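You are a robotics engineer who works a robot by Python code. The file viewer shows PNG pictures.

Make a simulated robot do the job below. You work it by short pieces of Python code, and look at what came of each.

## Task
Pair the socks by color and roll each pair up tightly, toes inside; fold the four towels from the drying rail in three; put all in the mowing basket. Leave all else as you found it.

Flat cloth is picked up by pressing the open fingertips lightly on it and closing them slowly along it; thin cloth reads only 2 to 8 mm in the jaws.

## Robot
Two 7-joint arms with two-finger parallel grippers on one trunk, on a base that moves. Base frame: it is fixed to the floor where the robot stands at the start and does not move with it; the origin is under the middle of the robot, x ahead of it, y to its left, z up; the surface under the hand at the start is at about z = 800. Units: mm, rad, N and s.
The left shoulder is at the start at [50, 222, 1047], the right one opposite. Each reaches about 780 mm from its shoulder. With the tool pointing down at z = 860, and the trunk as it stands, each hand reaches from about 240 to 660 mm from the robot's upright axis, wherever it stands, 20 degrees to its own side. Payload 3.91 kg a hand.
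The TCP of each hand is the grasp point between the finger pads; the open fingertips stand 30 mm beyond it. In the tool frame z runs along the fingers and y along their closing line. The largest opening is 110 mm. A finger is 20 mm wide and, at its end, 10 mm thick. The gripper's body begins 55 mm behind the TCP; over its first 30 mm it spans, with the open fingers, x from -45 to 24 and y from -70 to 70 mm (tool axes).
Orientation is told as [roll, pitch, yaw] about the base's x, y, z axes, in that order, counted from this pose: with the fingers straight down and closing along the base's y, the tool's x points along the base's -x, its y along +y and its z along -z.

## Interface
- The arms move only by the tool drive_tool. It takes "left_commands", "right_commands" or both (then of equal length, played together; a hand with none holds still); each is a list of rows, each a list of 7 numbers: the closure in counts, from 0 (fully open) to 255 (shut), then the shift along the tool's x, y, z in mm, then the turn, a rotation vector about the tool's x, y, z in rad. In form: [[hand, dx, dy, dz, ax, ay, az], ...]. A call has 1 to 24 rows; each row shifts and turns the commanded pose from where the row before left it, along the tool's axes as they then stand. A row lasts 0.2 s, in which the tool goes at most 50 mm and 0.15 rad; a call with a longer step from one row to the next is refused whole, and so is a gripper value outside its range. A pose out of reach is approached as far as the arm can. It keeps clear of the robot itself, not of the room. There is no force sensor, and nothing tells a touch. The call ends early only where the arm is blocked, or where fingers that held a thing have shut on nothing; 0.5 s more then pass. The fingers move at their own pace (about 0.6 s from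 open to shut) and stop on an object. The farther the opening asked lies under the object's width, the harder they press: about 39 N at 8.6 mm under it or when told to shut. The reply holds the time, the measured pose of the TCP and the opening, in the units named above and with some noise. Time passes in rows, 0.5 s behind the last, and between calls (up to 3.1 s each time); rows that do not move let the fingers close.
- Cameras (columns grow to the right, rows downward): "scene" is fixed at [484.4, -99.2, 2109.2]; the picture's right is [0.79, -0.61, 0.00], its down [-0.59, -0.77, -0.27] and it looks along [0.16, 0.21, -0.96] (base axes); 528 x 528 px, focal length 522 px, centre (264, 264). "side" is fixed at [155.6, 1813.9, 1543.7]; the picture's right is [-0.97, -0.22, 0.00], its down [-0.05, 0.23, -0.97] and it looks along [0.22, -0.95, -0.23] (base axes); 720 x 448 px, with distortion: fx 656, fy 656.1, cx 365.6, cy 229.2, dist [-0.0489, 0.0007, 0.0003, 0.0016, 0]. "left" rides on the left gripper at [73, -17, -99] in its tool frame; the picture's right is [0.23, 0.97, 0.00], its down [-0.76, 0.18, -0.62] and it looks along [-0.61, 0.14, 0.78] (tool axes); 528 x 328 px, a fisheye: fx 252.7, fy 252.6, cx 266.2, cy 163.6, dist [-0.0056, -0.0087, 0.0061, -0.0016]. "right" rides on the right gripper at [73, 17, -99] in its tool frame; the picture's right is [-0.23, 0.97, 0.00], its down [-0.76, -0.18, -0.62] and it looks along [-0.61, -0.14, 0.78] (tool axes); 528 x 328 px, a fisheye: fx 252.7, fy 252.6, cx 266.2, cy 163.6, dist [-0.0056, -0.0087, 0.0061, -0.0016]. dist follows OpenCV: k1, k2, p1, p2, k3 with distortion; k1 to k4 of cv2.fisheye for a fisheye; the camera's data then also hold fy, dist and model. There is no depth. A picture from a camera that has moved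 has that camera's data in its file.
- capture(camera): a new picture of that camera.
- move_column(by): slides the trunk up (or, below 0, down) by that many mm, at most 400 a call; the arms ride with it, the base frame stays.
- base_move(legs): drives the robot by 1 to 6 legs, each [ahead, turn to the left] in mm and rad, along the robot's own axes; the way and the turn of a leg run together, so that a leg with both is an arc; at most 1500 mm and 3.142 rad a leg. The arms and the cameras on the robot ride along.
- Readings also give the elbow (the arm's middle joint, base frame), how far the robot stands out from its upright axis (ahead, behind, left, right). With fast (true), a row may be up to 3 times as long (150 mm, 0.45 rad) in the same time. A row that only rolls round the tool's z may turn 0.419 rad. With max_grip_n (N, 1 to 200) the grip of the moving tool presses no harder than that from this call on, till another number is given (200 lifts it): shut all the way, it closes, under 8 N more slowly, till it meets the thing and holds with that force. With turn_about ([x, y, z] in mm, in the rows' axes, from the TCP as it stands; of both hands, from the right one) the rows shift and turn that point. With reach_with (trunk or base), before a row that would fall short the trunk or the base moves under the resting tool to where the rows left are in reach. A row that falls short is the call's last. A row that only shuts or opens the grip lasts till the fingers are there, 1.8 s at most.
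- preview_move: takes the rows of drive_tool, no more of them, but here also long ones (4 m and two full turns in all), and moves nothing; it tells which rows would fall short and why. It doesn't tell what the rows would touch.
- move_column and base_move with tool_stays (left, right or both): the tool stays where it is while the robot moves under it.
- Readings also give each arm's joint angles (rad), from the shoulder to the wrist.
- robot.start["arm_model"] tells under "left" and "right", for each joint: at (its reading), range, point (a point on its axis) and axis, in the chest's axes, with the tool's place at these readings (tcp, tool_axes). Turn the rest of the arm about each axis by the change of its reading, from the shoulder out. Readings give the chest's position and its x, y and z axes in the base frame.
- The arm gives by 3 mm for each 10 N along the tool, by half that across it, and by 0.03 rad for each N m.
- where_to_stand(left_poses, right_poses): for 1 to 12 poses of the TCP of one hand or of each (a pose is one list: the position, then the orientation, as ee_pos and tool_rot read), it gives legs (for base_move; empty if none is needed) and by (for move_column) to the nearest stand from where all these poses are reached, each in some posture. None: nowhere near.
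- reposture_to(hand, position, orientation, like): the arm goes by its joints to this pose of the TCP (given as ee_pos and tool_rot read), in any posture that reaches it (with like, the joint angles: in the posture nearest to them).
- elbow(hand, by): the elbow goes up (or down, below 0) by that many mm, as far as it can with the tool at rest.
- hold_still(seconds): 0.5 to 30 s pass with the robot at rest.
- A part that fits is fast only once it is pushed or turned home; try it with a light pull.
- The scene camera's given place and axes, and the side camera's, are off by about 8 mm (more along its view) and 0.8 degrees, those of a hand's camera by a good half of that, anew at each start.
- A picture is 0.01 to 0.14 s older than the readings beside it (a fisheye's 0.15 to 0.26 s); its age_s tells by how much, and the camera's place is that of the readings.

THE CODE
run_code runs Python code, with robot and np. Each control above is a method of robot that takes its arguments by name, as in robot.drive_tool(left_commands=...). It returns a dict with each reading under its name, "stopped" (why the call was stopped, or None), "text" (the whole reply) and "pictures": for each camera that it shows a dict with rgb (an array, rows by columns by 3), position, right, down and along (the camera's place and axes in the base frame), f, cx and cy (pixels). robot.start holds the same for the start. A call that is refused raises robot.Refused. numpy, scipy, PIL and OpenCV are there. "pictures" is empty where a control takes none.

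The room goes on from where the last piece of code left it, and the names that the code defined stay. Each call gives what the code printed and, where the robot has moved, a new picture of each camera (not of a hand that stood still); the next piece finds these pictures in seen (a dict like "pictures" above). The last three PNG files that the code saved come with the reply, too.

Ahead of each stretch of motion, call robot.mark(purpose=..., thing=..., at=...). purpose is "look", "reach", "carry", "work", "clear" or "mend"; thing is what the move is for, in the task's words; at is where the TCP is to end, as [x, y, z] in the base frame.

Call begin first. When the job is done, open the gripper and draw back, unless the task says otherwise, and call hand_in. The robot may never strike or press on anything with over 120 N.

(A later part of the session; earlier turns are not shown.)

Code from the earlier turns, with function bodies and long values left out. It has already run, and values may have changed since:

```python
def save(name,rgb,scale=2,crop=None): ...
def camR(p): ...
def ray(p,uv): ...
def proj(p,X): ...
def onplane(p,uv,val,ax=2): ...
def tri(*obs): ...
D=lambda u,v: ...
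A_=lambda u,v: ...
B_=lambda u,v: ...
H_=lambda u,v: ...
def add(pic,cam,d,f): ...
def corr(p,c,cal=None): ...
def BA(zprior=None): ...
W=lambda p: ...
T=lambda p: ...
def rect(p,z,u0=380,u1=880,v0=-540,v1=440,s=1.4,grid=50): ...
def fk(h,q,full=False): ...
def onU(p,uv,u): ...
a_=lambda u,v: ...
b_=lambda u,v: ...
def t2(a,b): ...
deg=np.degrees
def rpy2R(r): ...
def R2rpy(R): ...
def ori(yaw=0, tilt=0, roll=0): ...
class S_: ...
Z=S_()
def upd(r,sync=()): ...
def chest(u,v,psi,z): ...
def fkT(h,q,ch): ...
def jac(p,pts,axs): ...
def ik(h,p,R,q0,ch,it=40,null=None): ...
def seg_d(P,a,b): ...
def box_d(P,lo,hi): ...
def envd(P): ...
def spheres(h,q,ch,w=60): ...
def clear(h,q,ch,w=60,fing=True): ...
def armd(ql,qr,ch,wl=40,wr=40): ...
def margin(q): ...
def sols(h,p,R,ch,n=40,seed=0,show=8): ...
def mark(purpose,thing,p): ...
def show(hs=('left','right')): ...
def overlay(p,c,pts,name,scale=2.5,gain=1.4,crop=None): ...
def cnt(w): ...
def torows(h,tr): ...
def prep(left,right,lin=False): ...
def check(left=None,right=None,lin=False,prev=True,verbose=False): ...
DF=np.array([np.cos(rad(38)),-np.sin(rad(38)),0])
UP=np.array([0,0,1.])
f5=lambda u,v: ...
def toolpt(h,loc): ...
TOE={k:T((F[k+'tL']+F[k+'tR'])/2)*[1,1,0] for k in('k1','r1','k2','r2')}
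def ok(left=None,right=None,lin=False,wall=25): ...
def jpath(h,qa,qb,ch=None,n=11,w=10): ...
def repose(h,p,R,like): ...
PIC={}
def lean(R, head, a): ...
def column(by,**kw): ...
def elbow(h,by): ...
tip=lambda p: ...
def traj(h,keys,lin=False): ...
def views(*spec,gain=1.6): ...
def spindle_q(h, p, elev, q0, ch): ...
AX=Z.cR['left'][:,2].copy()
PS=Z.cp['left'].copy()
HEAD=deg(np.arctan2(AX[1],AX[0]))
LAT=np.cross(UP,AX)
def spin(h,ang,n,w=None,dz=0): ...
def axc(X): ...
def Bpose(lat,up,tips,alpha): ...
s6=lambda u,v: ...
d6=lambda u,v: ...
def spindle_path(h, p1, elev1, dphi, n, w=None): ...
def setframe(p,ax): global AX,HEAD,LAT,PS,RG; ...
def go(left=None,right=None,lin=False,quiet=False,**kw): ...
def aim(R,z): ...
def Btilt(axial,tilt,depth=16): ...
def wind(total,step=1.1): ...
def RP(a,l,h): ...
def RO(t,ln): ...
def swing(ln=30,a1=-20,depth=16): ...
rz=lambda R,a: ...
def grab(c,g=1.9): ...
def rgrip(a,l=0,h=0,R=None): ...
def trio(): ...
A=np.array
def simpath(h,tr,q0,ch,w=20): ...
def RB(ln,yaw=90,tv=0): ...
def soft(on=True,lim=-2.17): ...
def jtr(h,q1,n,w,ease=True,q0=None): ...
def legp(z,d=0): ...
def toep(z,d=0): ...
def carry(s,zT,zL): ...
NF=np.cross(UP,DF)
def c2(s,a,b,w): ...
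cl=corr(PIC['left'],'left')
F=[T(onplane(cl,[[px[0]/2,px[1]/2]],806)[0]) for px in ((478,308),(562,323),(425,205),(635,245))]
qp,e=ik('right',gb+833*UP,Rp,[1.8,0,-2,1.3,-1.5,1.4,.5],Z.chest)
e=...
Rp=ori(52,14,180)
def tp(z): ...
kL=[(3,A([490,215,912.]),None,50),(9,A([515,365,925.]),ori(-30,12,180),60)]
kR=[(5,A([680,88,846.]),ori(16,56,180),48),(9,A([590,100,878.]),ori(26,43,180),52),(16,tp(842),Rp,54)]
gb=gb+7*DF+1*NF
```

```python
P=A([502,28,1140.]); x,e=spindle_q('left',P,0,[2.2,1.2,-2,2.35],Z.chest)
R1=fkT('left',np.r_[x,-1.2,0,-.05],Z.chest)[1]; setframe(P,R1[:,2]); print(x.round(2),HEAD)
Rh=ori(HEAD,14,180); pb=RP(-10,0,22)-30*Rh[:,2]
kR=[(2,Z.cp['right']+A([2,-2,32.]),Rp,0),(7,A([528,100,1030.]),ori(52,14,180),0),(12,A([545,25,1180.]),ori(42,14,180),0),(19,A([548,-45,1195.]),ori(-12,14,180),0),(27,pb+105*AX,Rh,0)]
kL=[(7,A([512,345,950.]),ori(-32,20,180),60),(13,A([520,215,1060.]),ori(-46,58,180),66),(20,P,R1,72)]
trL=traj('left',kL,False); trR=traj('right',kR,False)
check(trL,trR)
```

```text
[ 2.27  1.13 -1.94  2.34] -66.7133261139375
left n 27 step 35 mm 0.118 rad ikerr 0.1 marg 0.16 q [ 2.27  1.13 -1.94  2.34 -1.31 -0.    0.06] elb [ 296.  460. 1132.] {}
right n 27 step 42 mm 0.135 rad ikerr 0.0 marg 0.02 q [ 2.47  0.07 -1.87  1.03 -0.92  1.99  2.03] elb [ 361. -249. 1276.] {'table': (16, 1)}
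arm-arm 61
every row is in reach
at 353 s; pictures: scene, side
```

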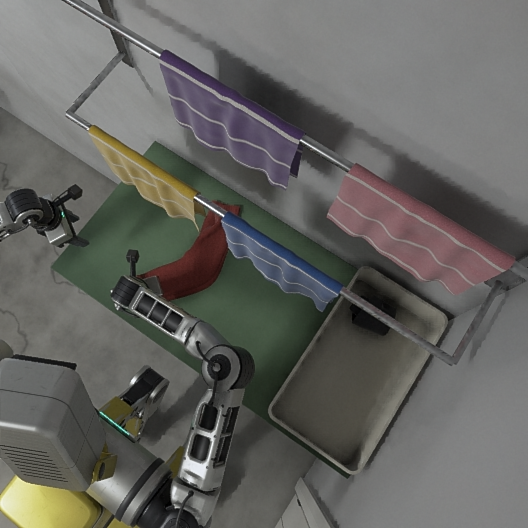

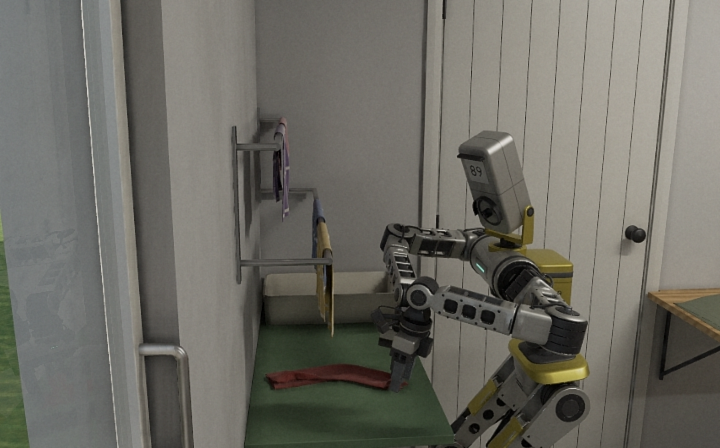

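```python
Rh=lean(ori(HEAD,14,180),HEAD+90,11); pb=RP(-10,0,22)-30*Rh[:,2]
kR=[(2,Z.cp['right']+A([2,-2,32.]),Rp,0),(7,A([528,100,1030.]),ori(52,14,180),0),(12,A([545,15,1180.]),ori(42,16,180),0),(18,A([546,-62,1192.]),lean(ori(-8,14,180),23,5),0),(25,pb+105*AX,Rh,0)]
kL=[(8,A([512,345,950.]),ori(-32,20,180),60),(15,A([520,215,1060.]),ori(-46,58,180),66),(24,P,R1,72)]
ok(kL,kR)
mark('carry','red socks',pb+105*AX)
go(kL,kR)
s=Z.q['left'][4]+Z.q['left'][6]; print('s',s)
save('a.png',grab('side',1.6),4,(270,130,470,400)); save('b.png',grab('left',1.7),2); save('c.png',grab('right',1.5),2)
```

```text
left n 25 step 30 mm 0.101 rad ikerr 0.1 marg 0.16 q [ 2.27  1.13 -1.94  2.34 -1.33 -0.    0.08] elb [ 296.  460. 1132.] {}
right n 25 step 43 mm 0.147 rad ikerr 0.0 marg 0.14 q [ 2.5   0.2  -1.78  1.27 -1.02  1.83  2.17] elb [ 351. -288. 1280.] {'table': (16, 1)}
arm-arm 90
every row is in reach
left p [ 501.7   27.4 1140.1] err [-0.3 -0.6  0.1] [ 0.003  0.    -0.001] w 72.2 q [ 2.26  1.13 -1.94  2.34 -1.3   0.    0.05] elb [ 296.  459. 1133.]
right p [ 544.6  -82.3 1190.5] err [ 1.2  0.  -0.1] [-0.005  0.004  0.001] w 7.6 q [ 2.5   0.2  -1.79  1.26 -1.02  1.83  2.17] elb [ 352. -287. 1280.]
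chest [ 124.7  -21.5 1046.2] psi -0.8 t 359.4 stopped None
s -1.252
at 361 s; pictures: scene, right, left, side, a.png, b.png, c.png
```

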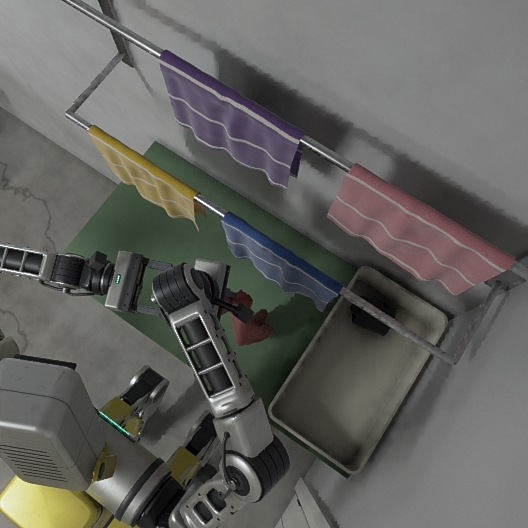

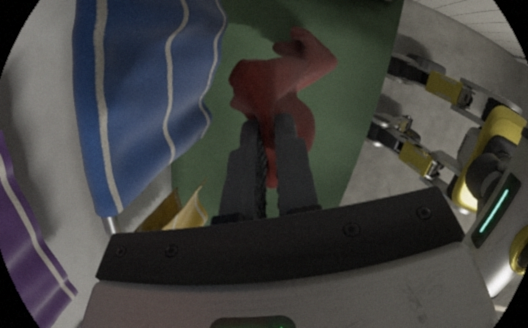

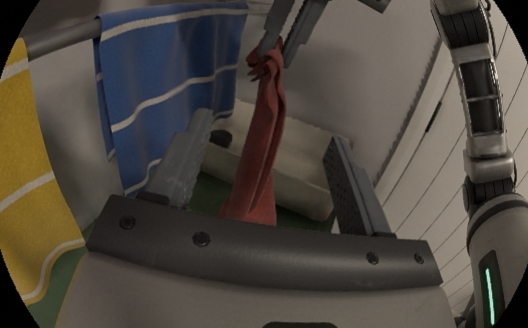

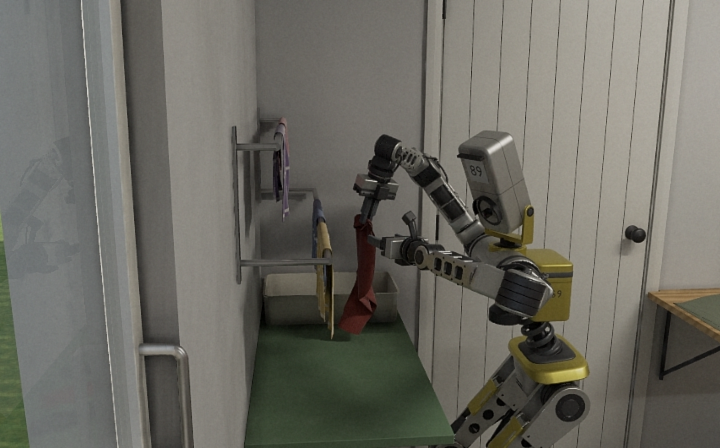

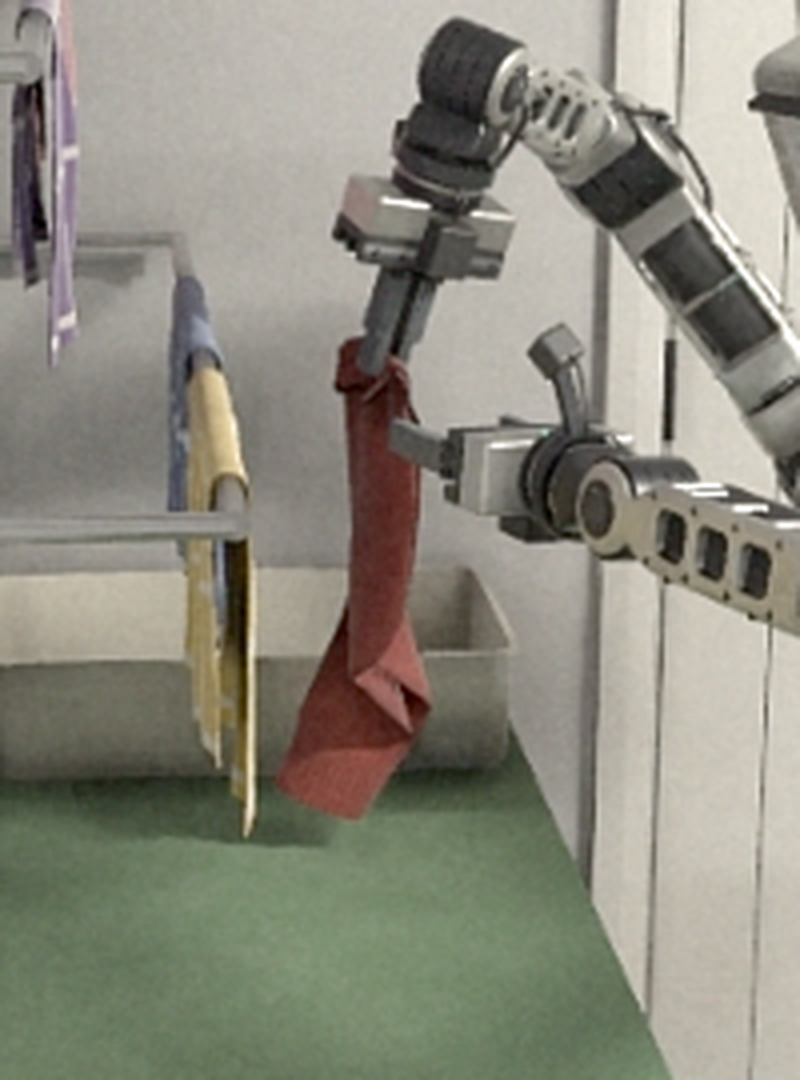

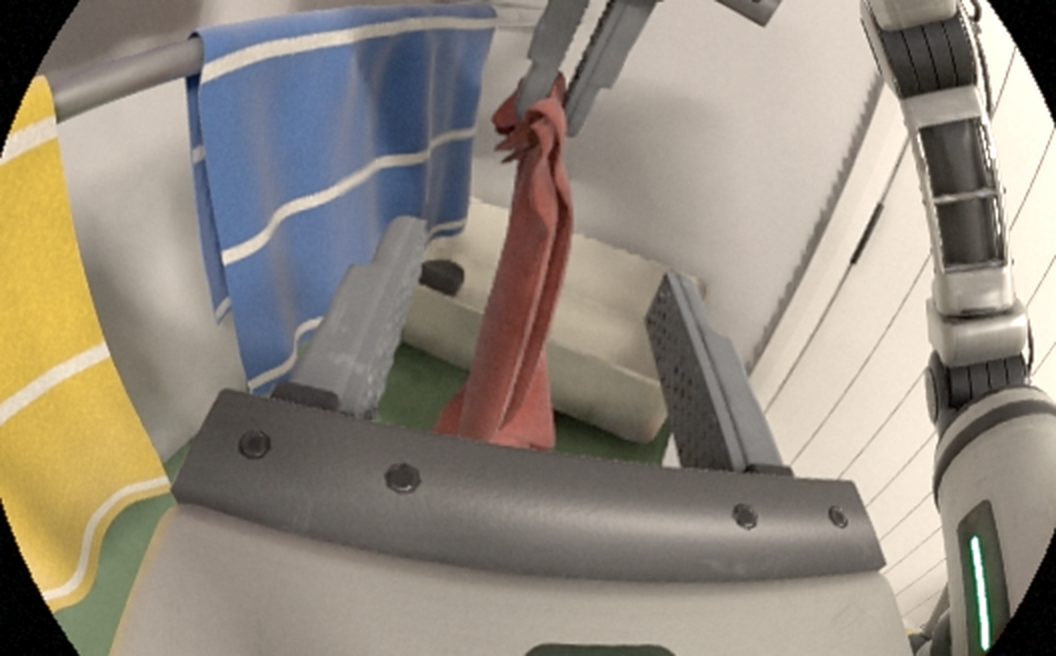

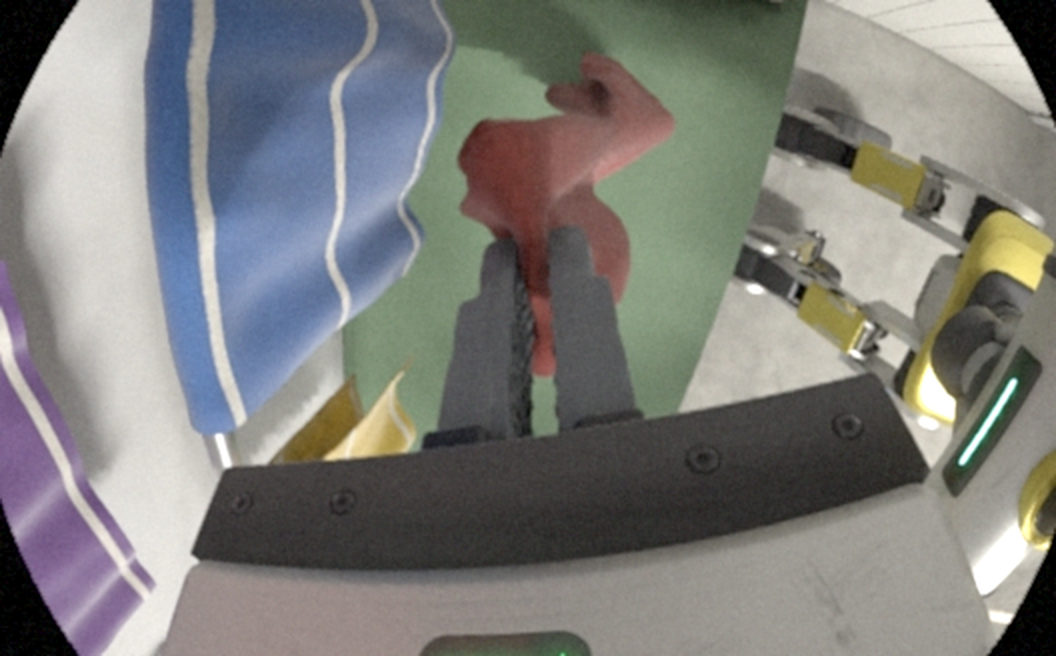

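```python
mark('reach','red socks',PS)
L=spin('left',-(5.25-s),16)
print(robot.preview_move(left_commands=torows('left',L))['text'])
go(L)
Rh=lean(ori(HEAD,20,180),HEAD+90,13); pb=RP(-9,0,24)-30*Rh[:,2]
kR=[(8,pb,Rh,0),(9,None,None,0)]
ok(None,kR)
mark('carry','red socks',pb)
go(None,kR)
save('a.png',grab('side',1.6),4,(270,130,470,400)); save('b.png',grab('left',1.7),2); save('c.png',grab('right',1.5),2)
```

```text
every row is in reach
left p [ 501.9   27.6 1140.6] err [-0.1 -0.4  0.6] [ 0.006  0.006 -0.002] w 72.2 q [ 2.27  1.13 -1.95  2.34  2.22 -0.01  3.03] elb [ 296.  459. 1135.]
chest [ 124.9  -21.4 1046.8] psi -0.8 t 364.5 stopped None
right n 9 step 18 mm 0.014 rad ikerr 0.0 marg 0.15 q [ 2.57 -0.09 -1.75  1.14 -0.97  1.86  2.33] elb [ 335. -200. 1293.] {}
arm-arm 27
every row is in reach
right p [ 500.6   15.5 1191.8] err [ 0.2 -0.1  0.3] [-0.002 -0.001 -0.001] w 7.6 q [ 2.57 -0.09 -1.74  1.14 -0.98  1.86  2.33] elb [ 335. -200. 1292.]
chest [ 124.6  -21.4 1046.8] psi -0.8 t 366.5 stopped None
at 367 s; pictures: scene, right, left, side, a.png, b.png, c.png
```

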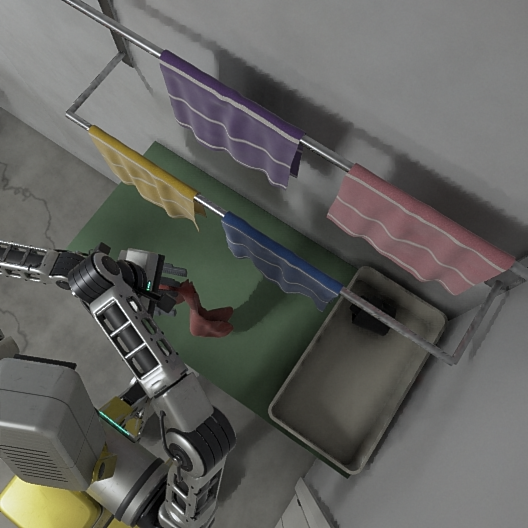

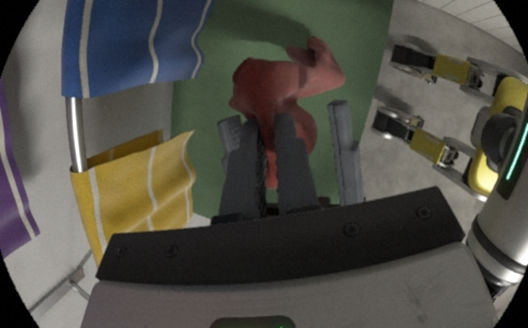

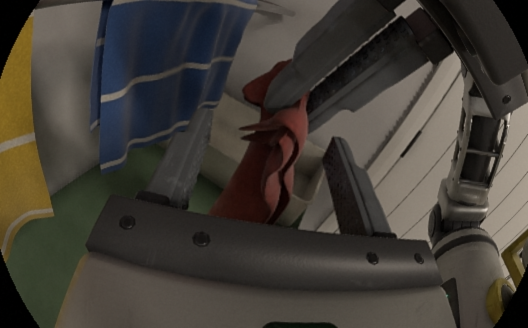

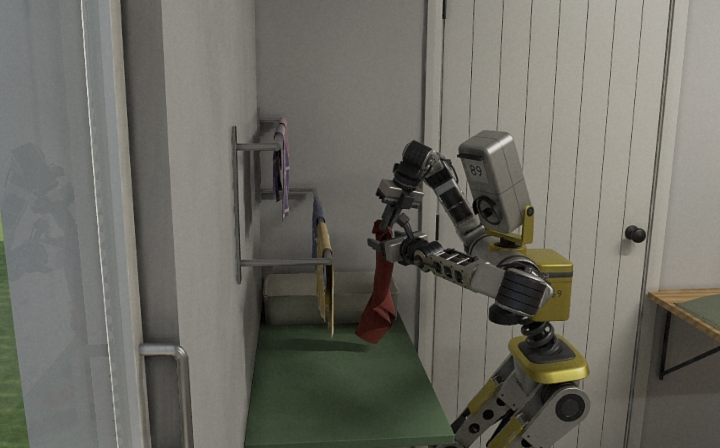

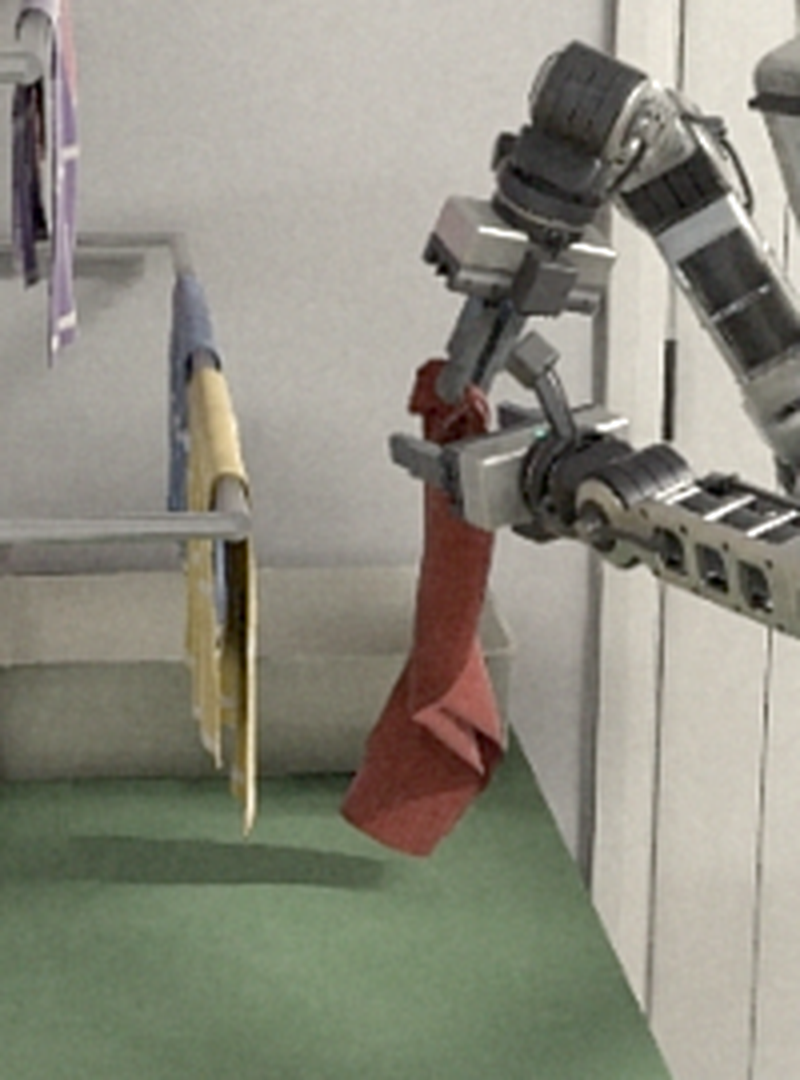

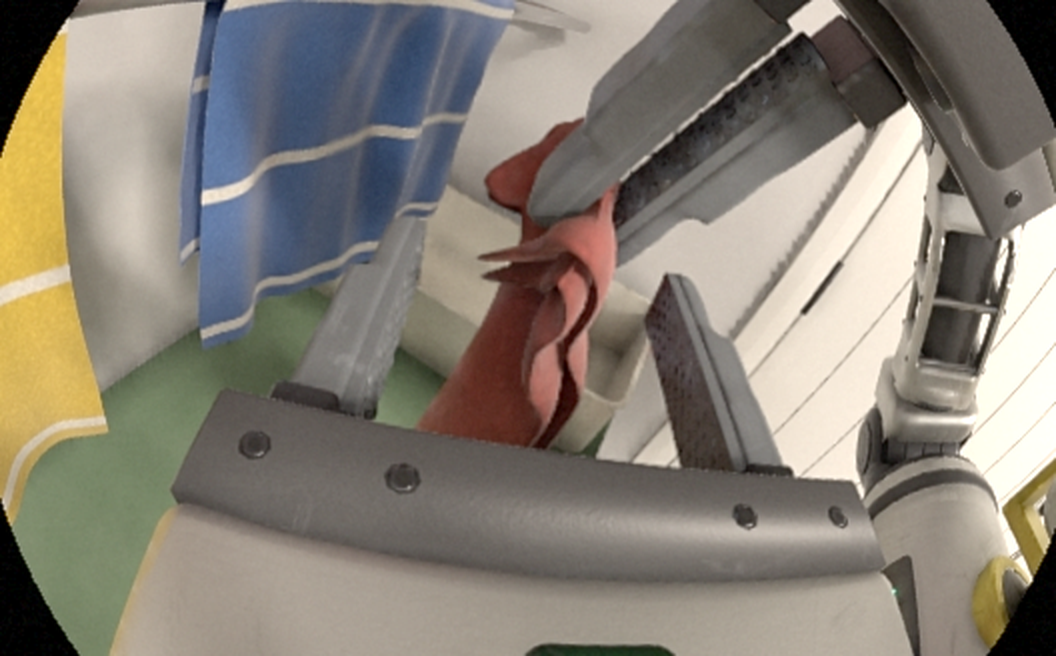

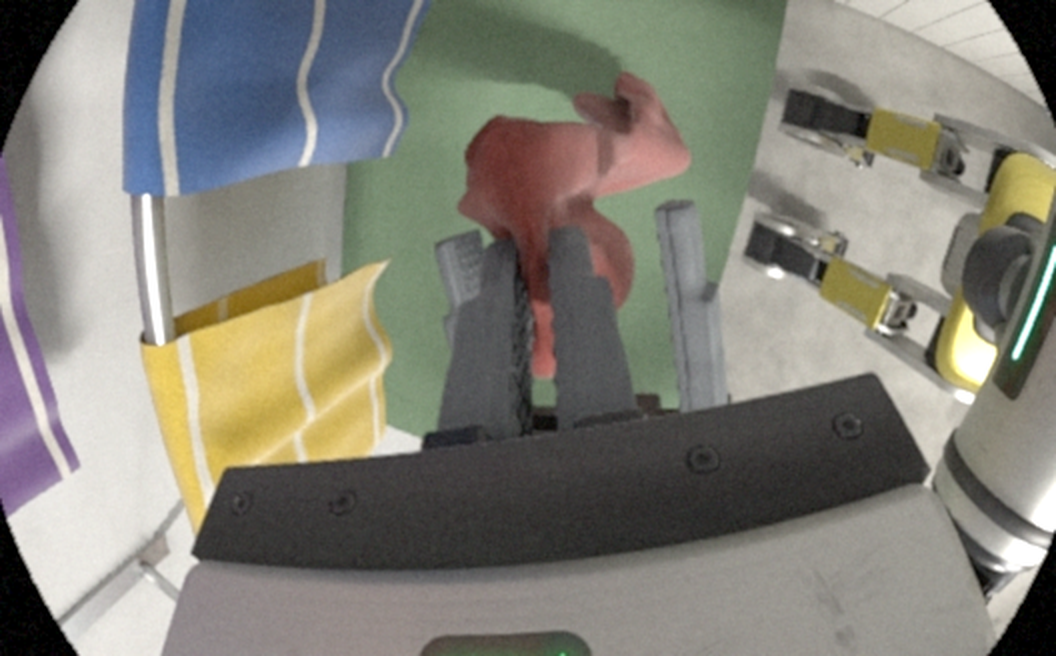

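```python
cl=corr(PIC['left'],'left'); cr=corr(PIC['right'],'right')
for px in ((530,370),(570,360),(555,420),(585,300)):
    print(px,[axc(T(onplane(cl,[[px[0]/2,px[1]/2]],PS[2]+h)[0])).tolist() for h in (10,0,-20)])
for px in ((500,118),(470,150),(545,375),(690,155),(625,75),(630,265)):
    print('r',px,[axc(T(onplane(cr,[[px[0]/2,px[1]/2]],PS[2]+h)[0])).tolist() for h in (40,0,-150)])
```

```text
(530, 370) [[-55.0, 7.0, 10.0], [-44.0, 3.0, 0.0], [-21.0, -4.0, -20.0]]
(570, 360) [[-48.0, -2.0, 10.0], [-36.0, -8.0, 0.0], [-11.0, -18.0, -20.0]]
(555, 420) [[-67.0, 2.0, 10.0], [-57.0, -3.0, 0.0], [-38.0, -12.0, -20.0]]
(585, 300) [[-22.0, -8.0, 10.0], [-6.0, -14.0, 0.0], [26.0, -26.0, -20.0]]
r (500, 118) [[32.0, -7.0, 40.0], [37.0, 8.0, 0.0], [55.0, 63.0, -150.0]]
r (470, 150) [[26.0, 4.0, 40.0], [29.0, 21.0, 0.0], [40.0, 88.0, -150.0]]
r (545, 375) [[-40.0, -3.0, 40.0], [-59.0, 12.0, 0.0], [-127.0, 71.0, -150.0]]
r (690, 155) [[14.0, -52.0, 40.0], [13.0, -52.0, 0.0], [9.0, -52.0, -150.0]]
r (625, 75) [[36.0, -40.0, 40.0], [42.0, -37.0, 0.0], [65.0, -22.0, -150.0]]
r (630, 265) [[-12.0, -33.0, 40.0], [-21.0, -26.0, 0.0], [-54.0, -3.0, -150.0]]
at 367 s; pictures: none, as the robot has not moved
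```

```python
def squeeze(h,n,w1,dp=None,hold=1):
    # rows that creep a hair so that they keep their 0.2 s
    p,R,w0=Z.cp[h],Z.cR[h],Z.gw[h]; dp=R[:,2]*.3 if dp is None else dp; N=n+hold
    return [(p+dp*(i+1)/N,R,w0+(w1-w0)*min(1,(i+1)/n)) for i in range(N)]
mark('work','red socks',PS)
go(squeeze('left',5,0,hold=2),[(2,pb-5*AX,None,0),(7,None,None,0)],lin=True)
pb=Z.cp['right'].copy()
ks=[(2,pb+2*UP,Rh,40),(5,pb+22*AX+2*UP+6*LAT,lean(ori(HEAD,2,180),HEAD+90,8),92),(9,RP(4,2,24),RO(28,0),100),(13,RP(4,3,-2),RO(58,0),100),(16,RP(-3,4,-34),RO(80,0),100),(19,RP(-17,4,-58),RO(90,0),90)]
ok(None,ks)
if 2<Z.w['left']<12: go(None,ks)
trio()
```

```text
left p [ 501.7   27.4 1140.7] err [-0.4 -0.3  0.7] [ 0.009 -0.002 -0.003] w 6.8 q [ 2.27  1.13 -1.94  2.34  2.22 -0.01  3.03] elb [ 296.  459. 1134.]
right p [ 499.    19.8 1191.1] err [ 0.5 -0.4 -0.4] [-0.002 -0.001  0.001] w 7.6 q [ 2.57 -0.1  -1.74  1.13 -0.98  1.86  2.34] elb [ 335. -196. 1292.]
chest [ 124.7  -21.5 1046.8] psi -0.8 t 373.5 stopped None
right n 19 step 12 mm 0.135 rad ikerr 0.0 marg 0.14 q [ 1.44  0.56 -1.28  1.66 -0.27  0.94  1.86] elb [ 430. -391. 1018.] {'blue': (22, 16)}
arm-arm 16
every row is in reach
right p [ 512.1   17.  1081.9] err [ 1.3 -0.7 -0.1] [-0.001  0.002 -0.003] w 90.4 q [ 1.43  0.56 -1.26  1.66 -0.28  0.95  1.87] elb [ 430. -391. 1016.]
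chest [ 124.8  -21.5 1046.8] psi -0.8 t 377.7 stopped None
at 378 s; pictures: scene, right, left, side, a.png, b.png, c.png
```

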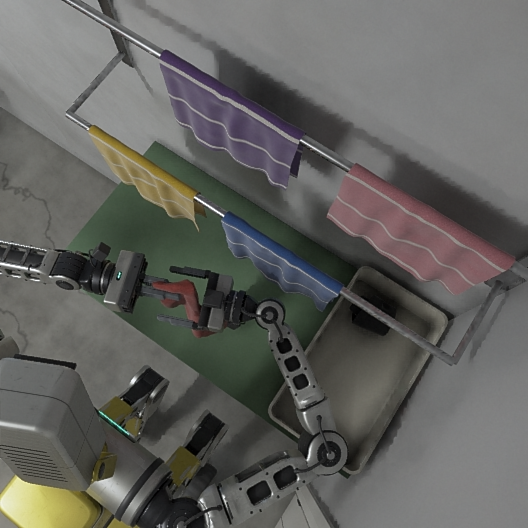

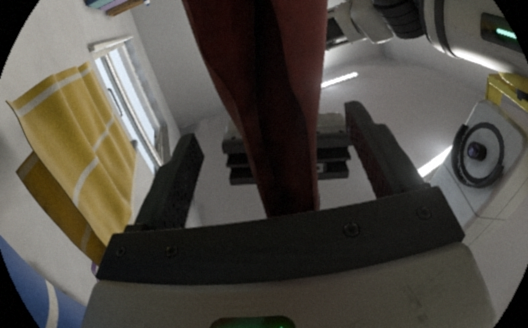

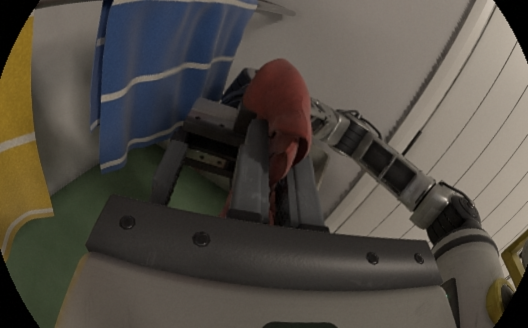

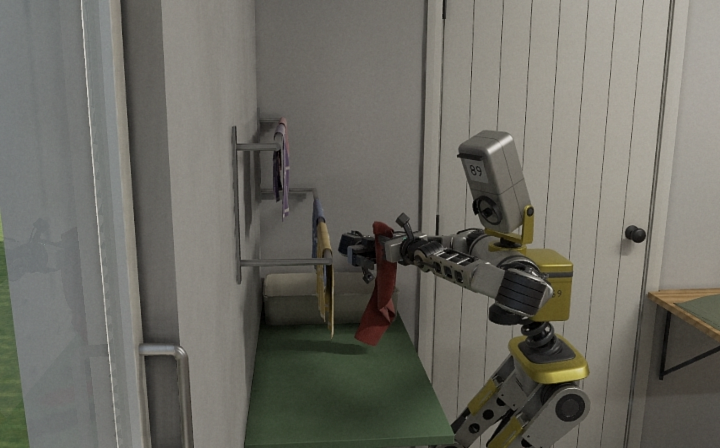

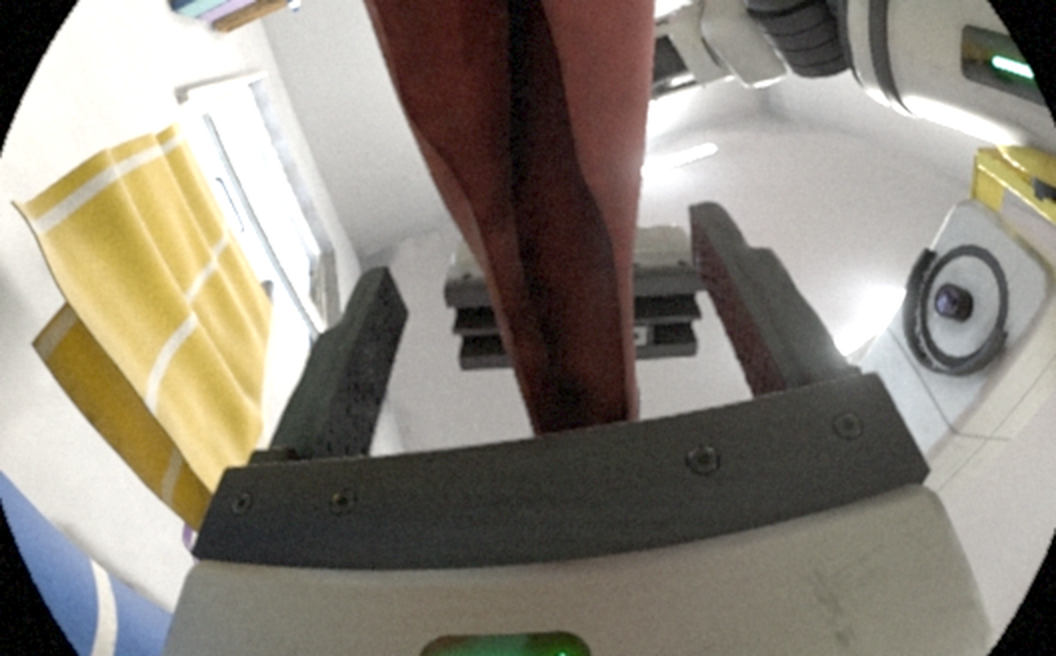

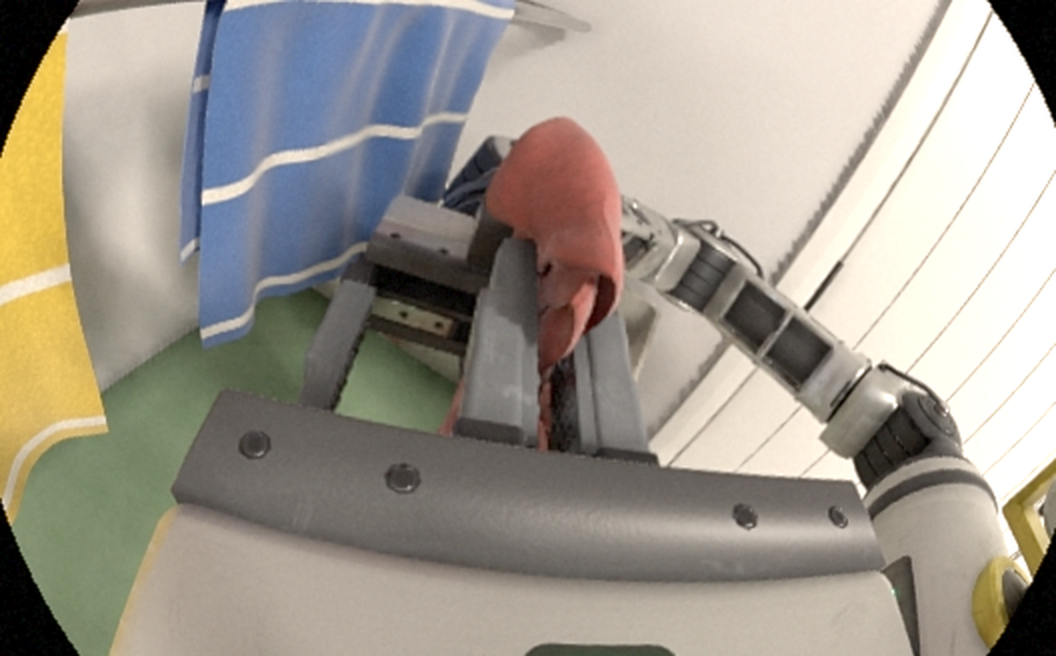

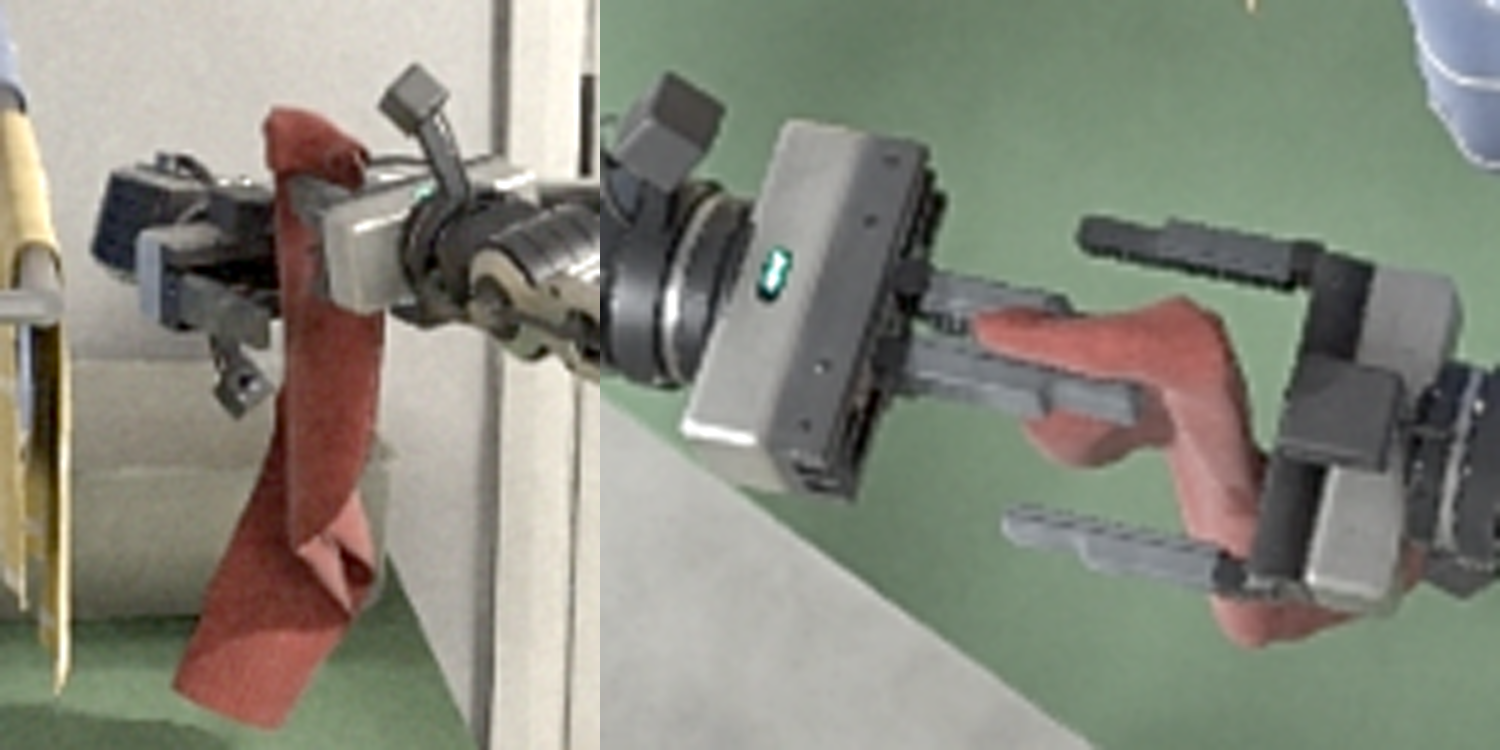

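```python
go(None,[(5,RP(-19,9,-57),None,9.5),(6,RP(-19,9.2,-57),None,9.5)],lin=True)
wind(4.4)
trio()
```

```text
right p [ 515.8   20.8 1082.9] err [ 1.  -0.7 -0.1] [-0.001  0.002 -0.003] w 9.5 q [ 1.43  0.55 -1.26  1.64 -0.28  0.95  1.87] elb [ 432. -387. 1017.]
chest [ 124.8  -21.4 1046.8] psi -0.8 t 379.2 stopped None
0 give [-0.1 -0.2  0.1] [-0.7 -0.3 -0.1] w {'left': 6.1, 'right': 9.5} q [1.78 0.   2.37]
1 give [0.  0.  0.1] [-0.4  0.   0.4] w {'left': 6.1, 'right': 9.5} q [ 1.48 -0.05  1.56]
2 give [-0.  -0.1  0.1] [-0.8 -0.2  0.4] w {'left': 4.9, 'right': 9.5} q [ 1.47 -0.05  0.47]
3 give [ 0.1 -0.   0.1] [-0.8 -0.7  0.2] w {'left': 4.9, 'right': 9.5} q [ 1.44 -0.06 -0.6 ]
at 386 s; pictures: scene, right, left, side, a.png, b.png, c.png
```

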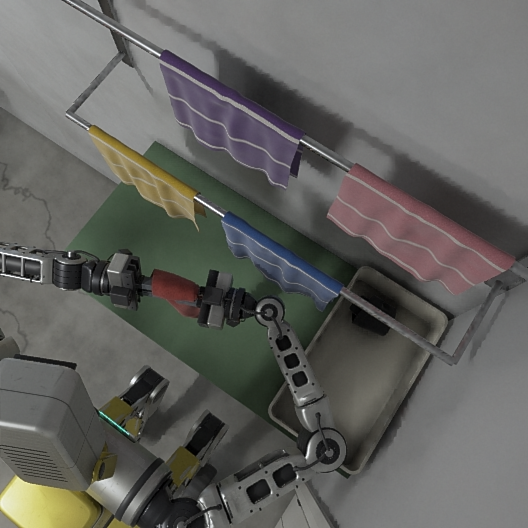

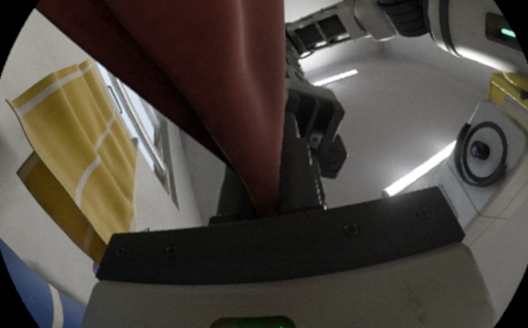

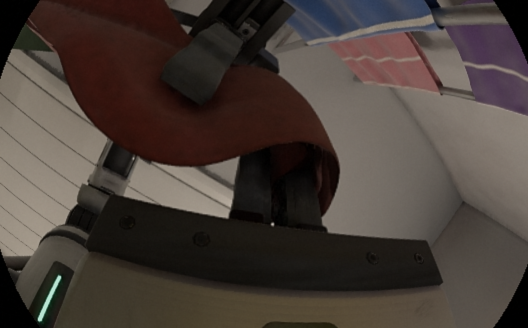

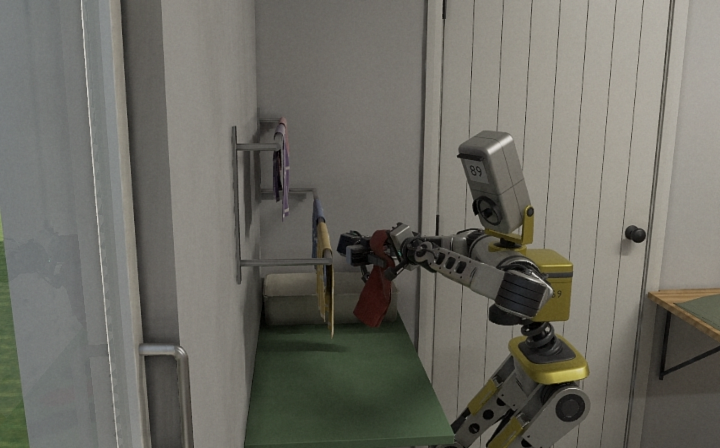

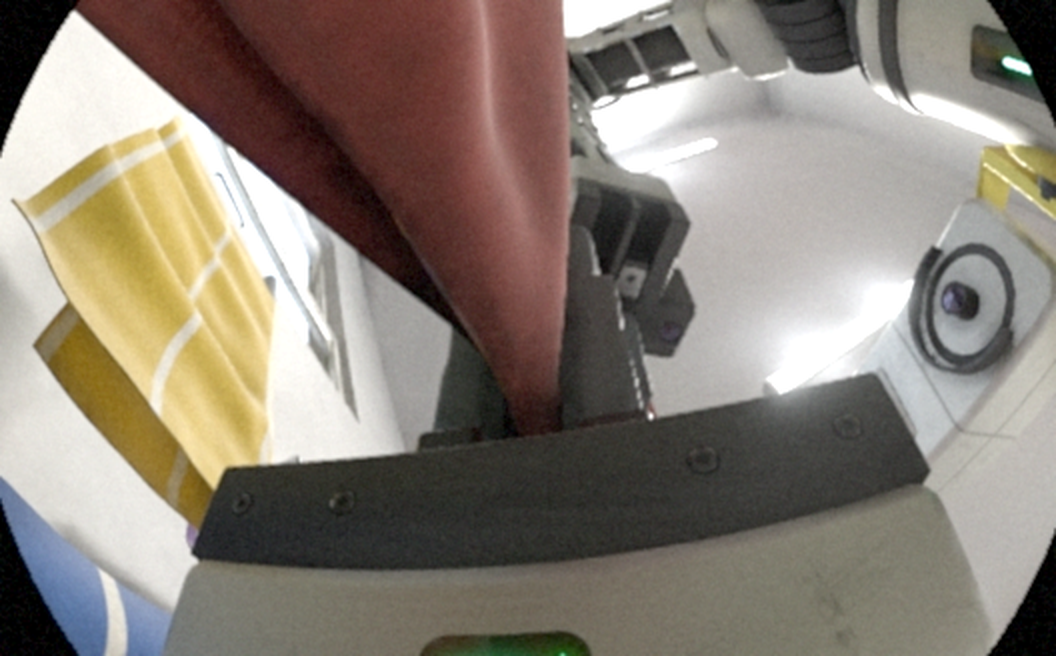

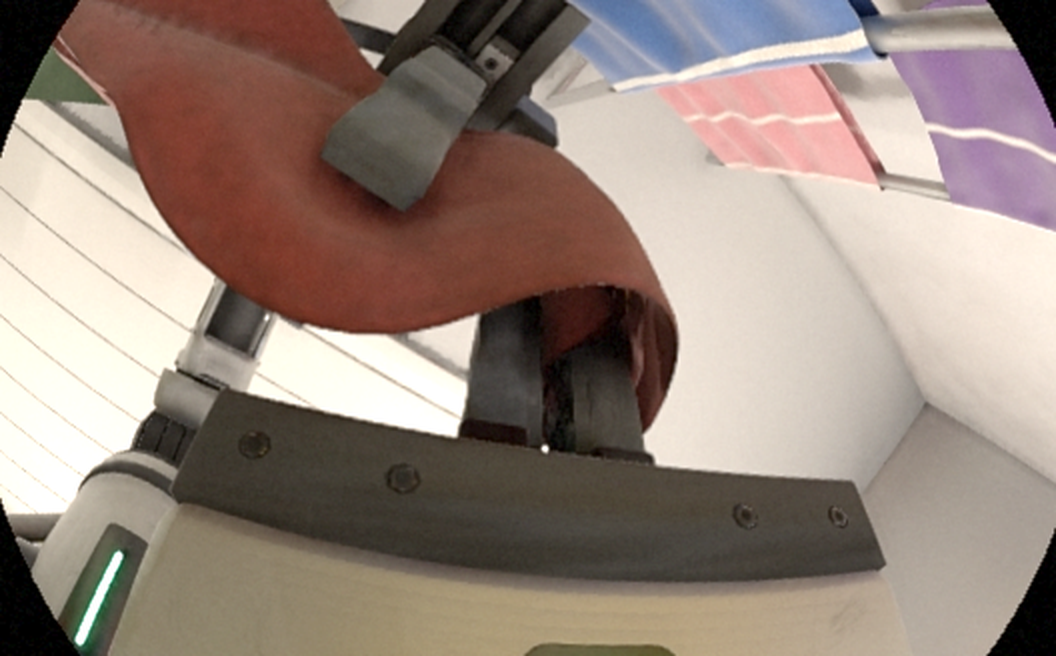

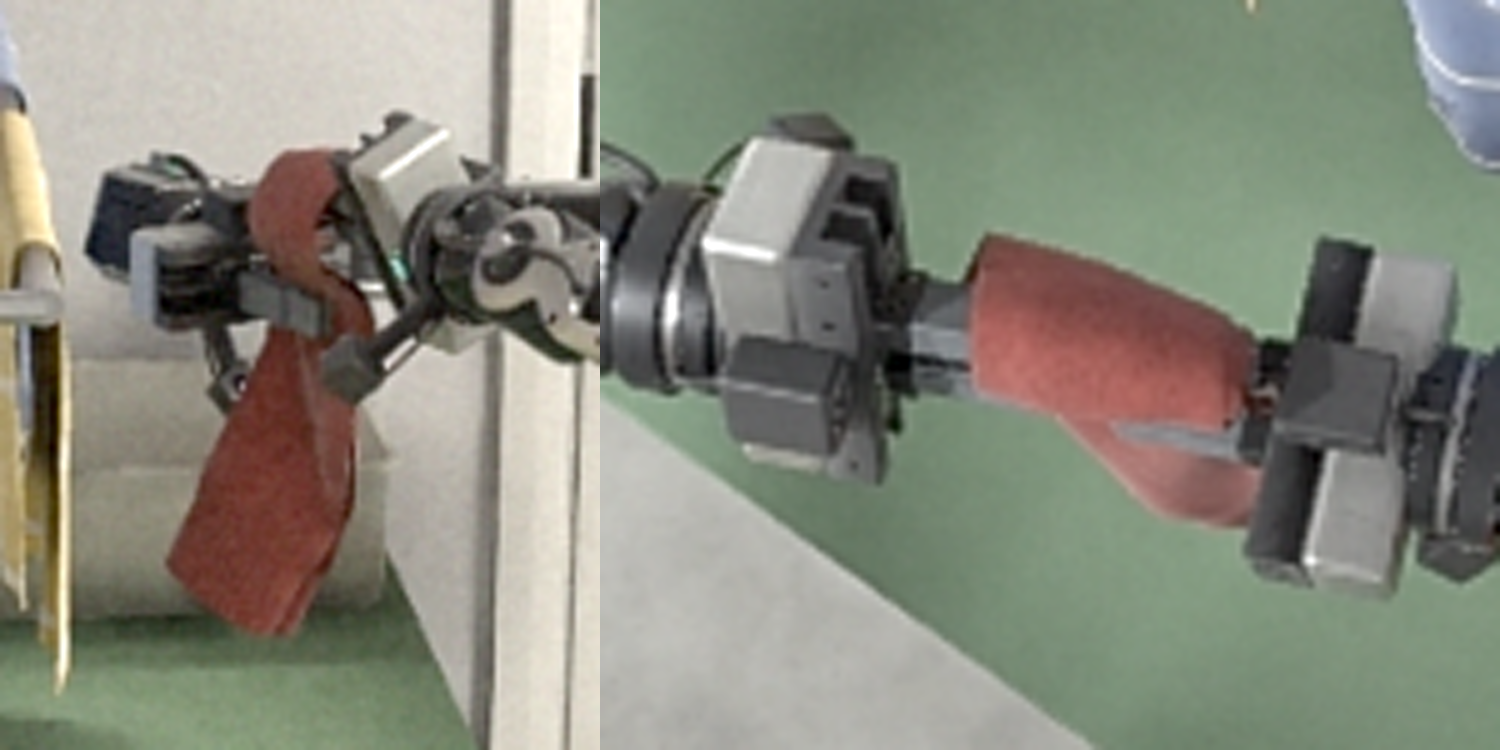

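```python
wind(3.3)
trio()
```

```text
0 give [-0.1  0.   0. ] [-0.3  0.6 -0.3] w {'left': 4.9, 'right': 9.5} q [ 0.78  0.   -1.02]
1 give [ 0.   0.1 -0.1] [-0.5  0.3 -0.1] w {'left': 4.6, 'right': 9.5} q [ 0.18  0.   -1.53]
2 give [-0.2 -0.   0.1] [-0.9 -0.2  0.3] w {'left': 4.6, 'right': 9.5} q [-0.4   0.   -2.05]
at 390 s; pictures: scene, right, left, side, a.png, b.png, c.png
```

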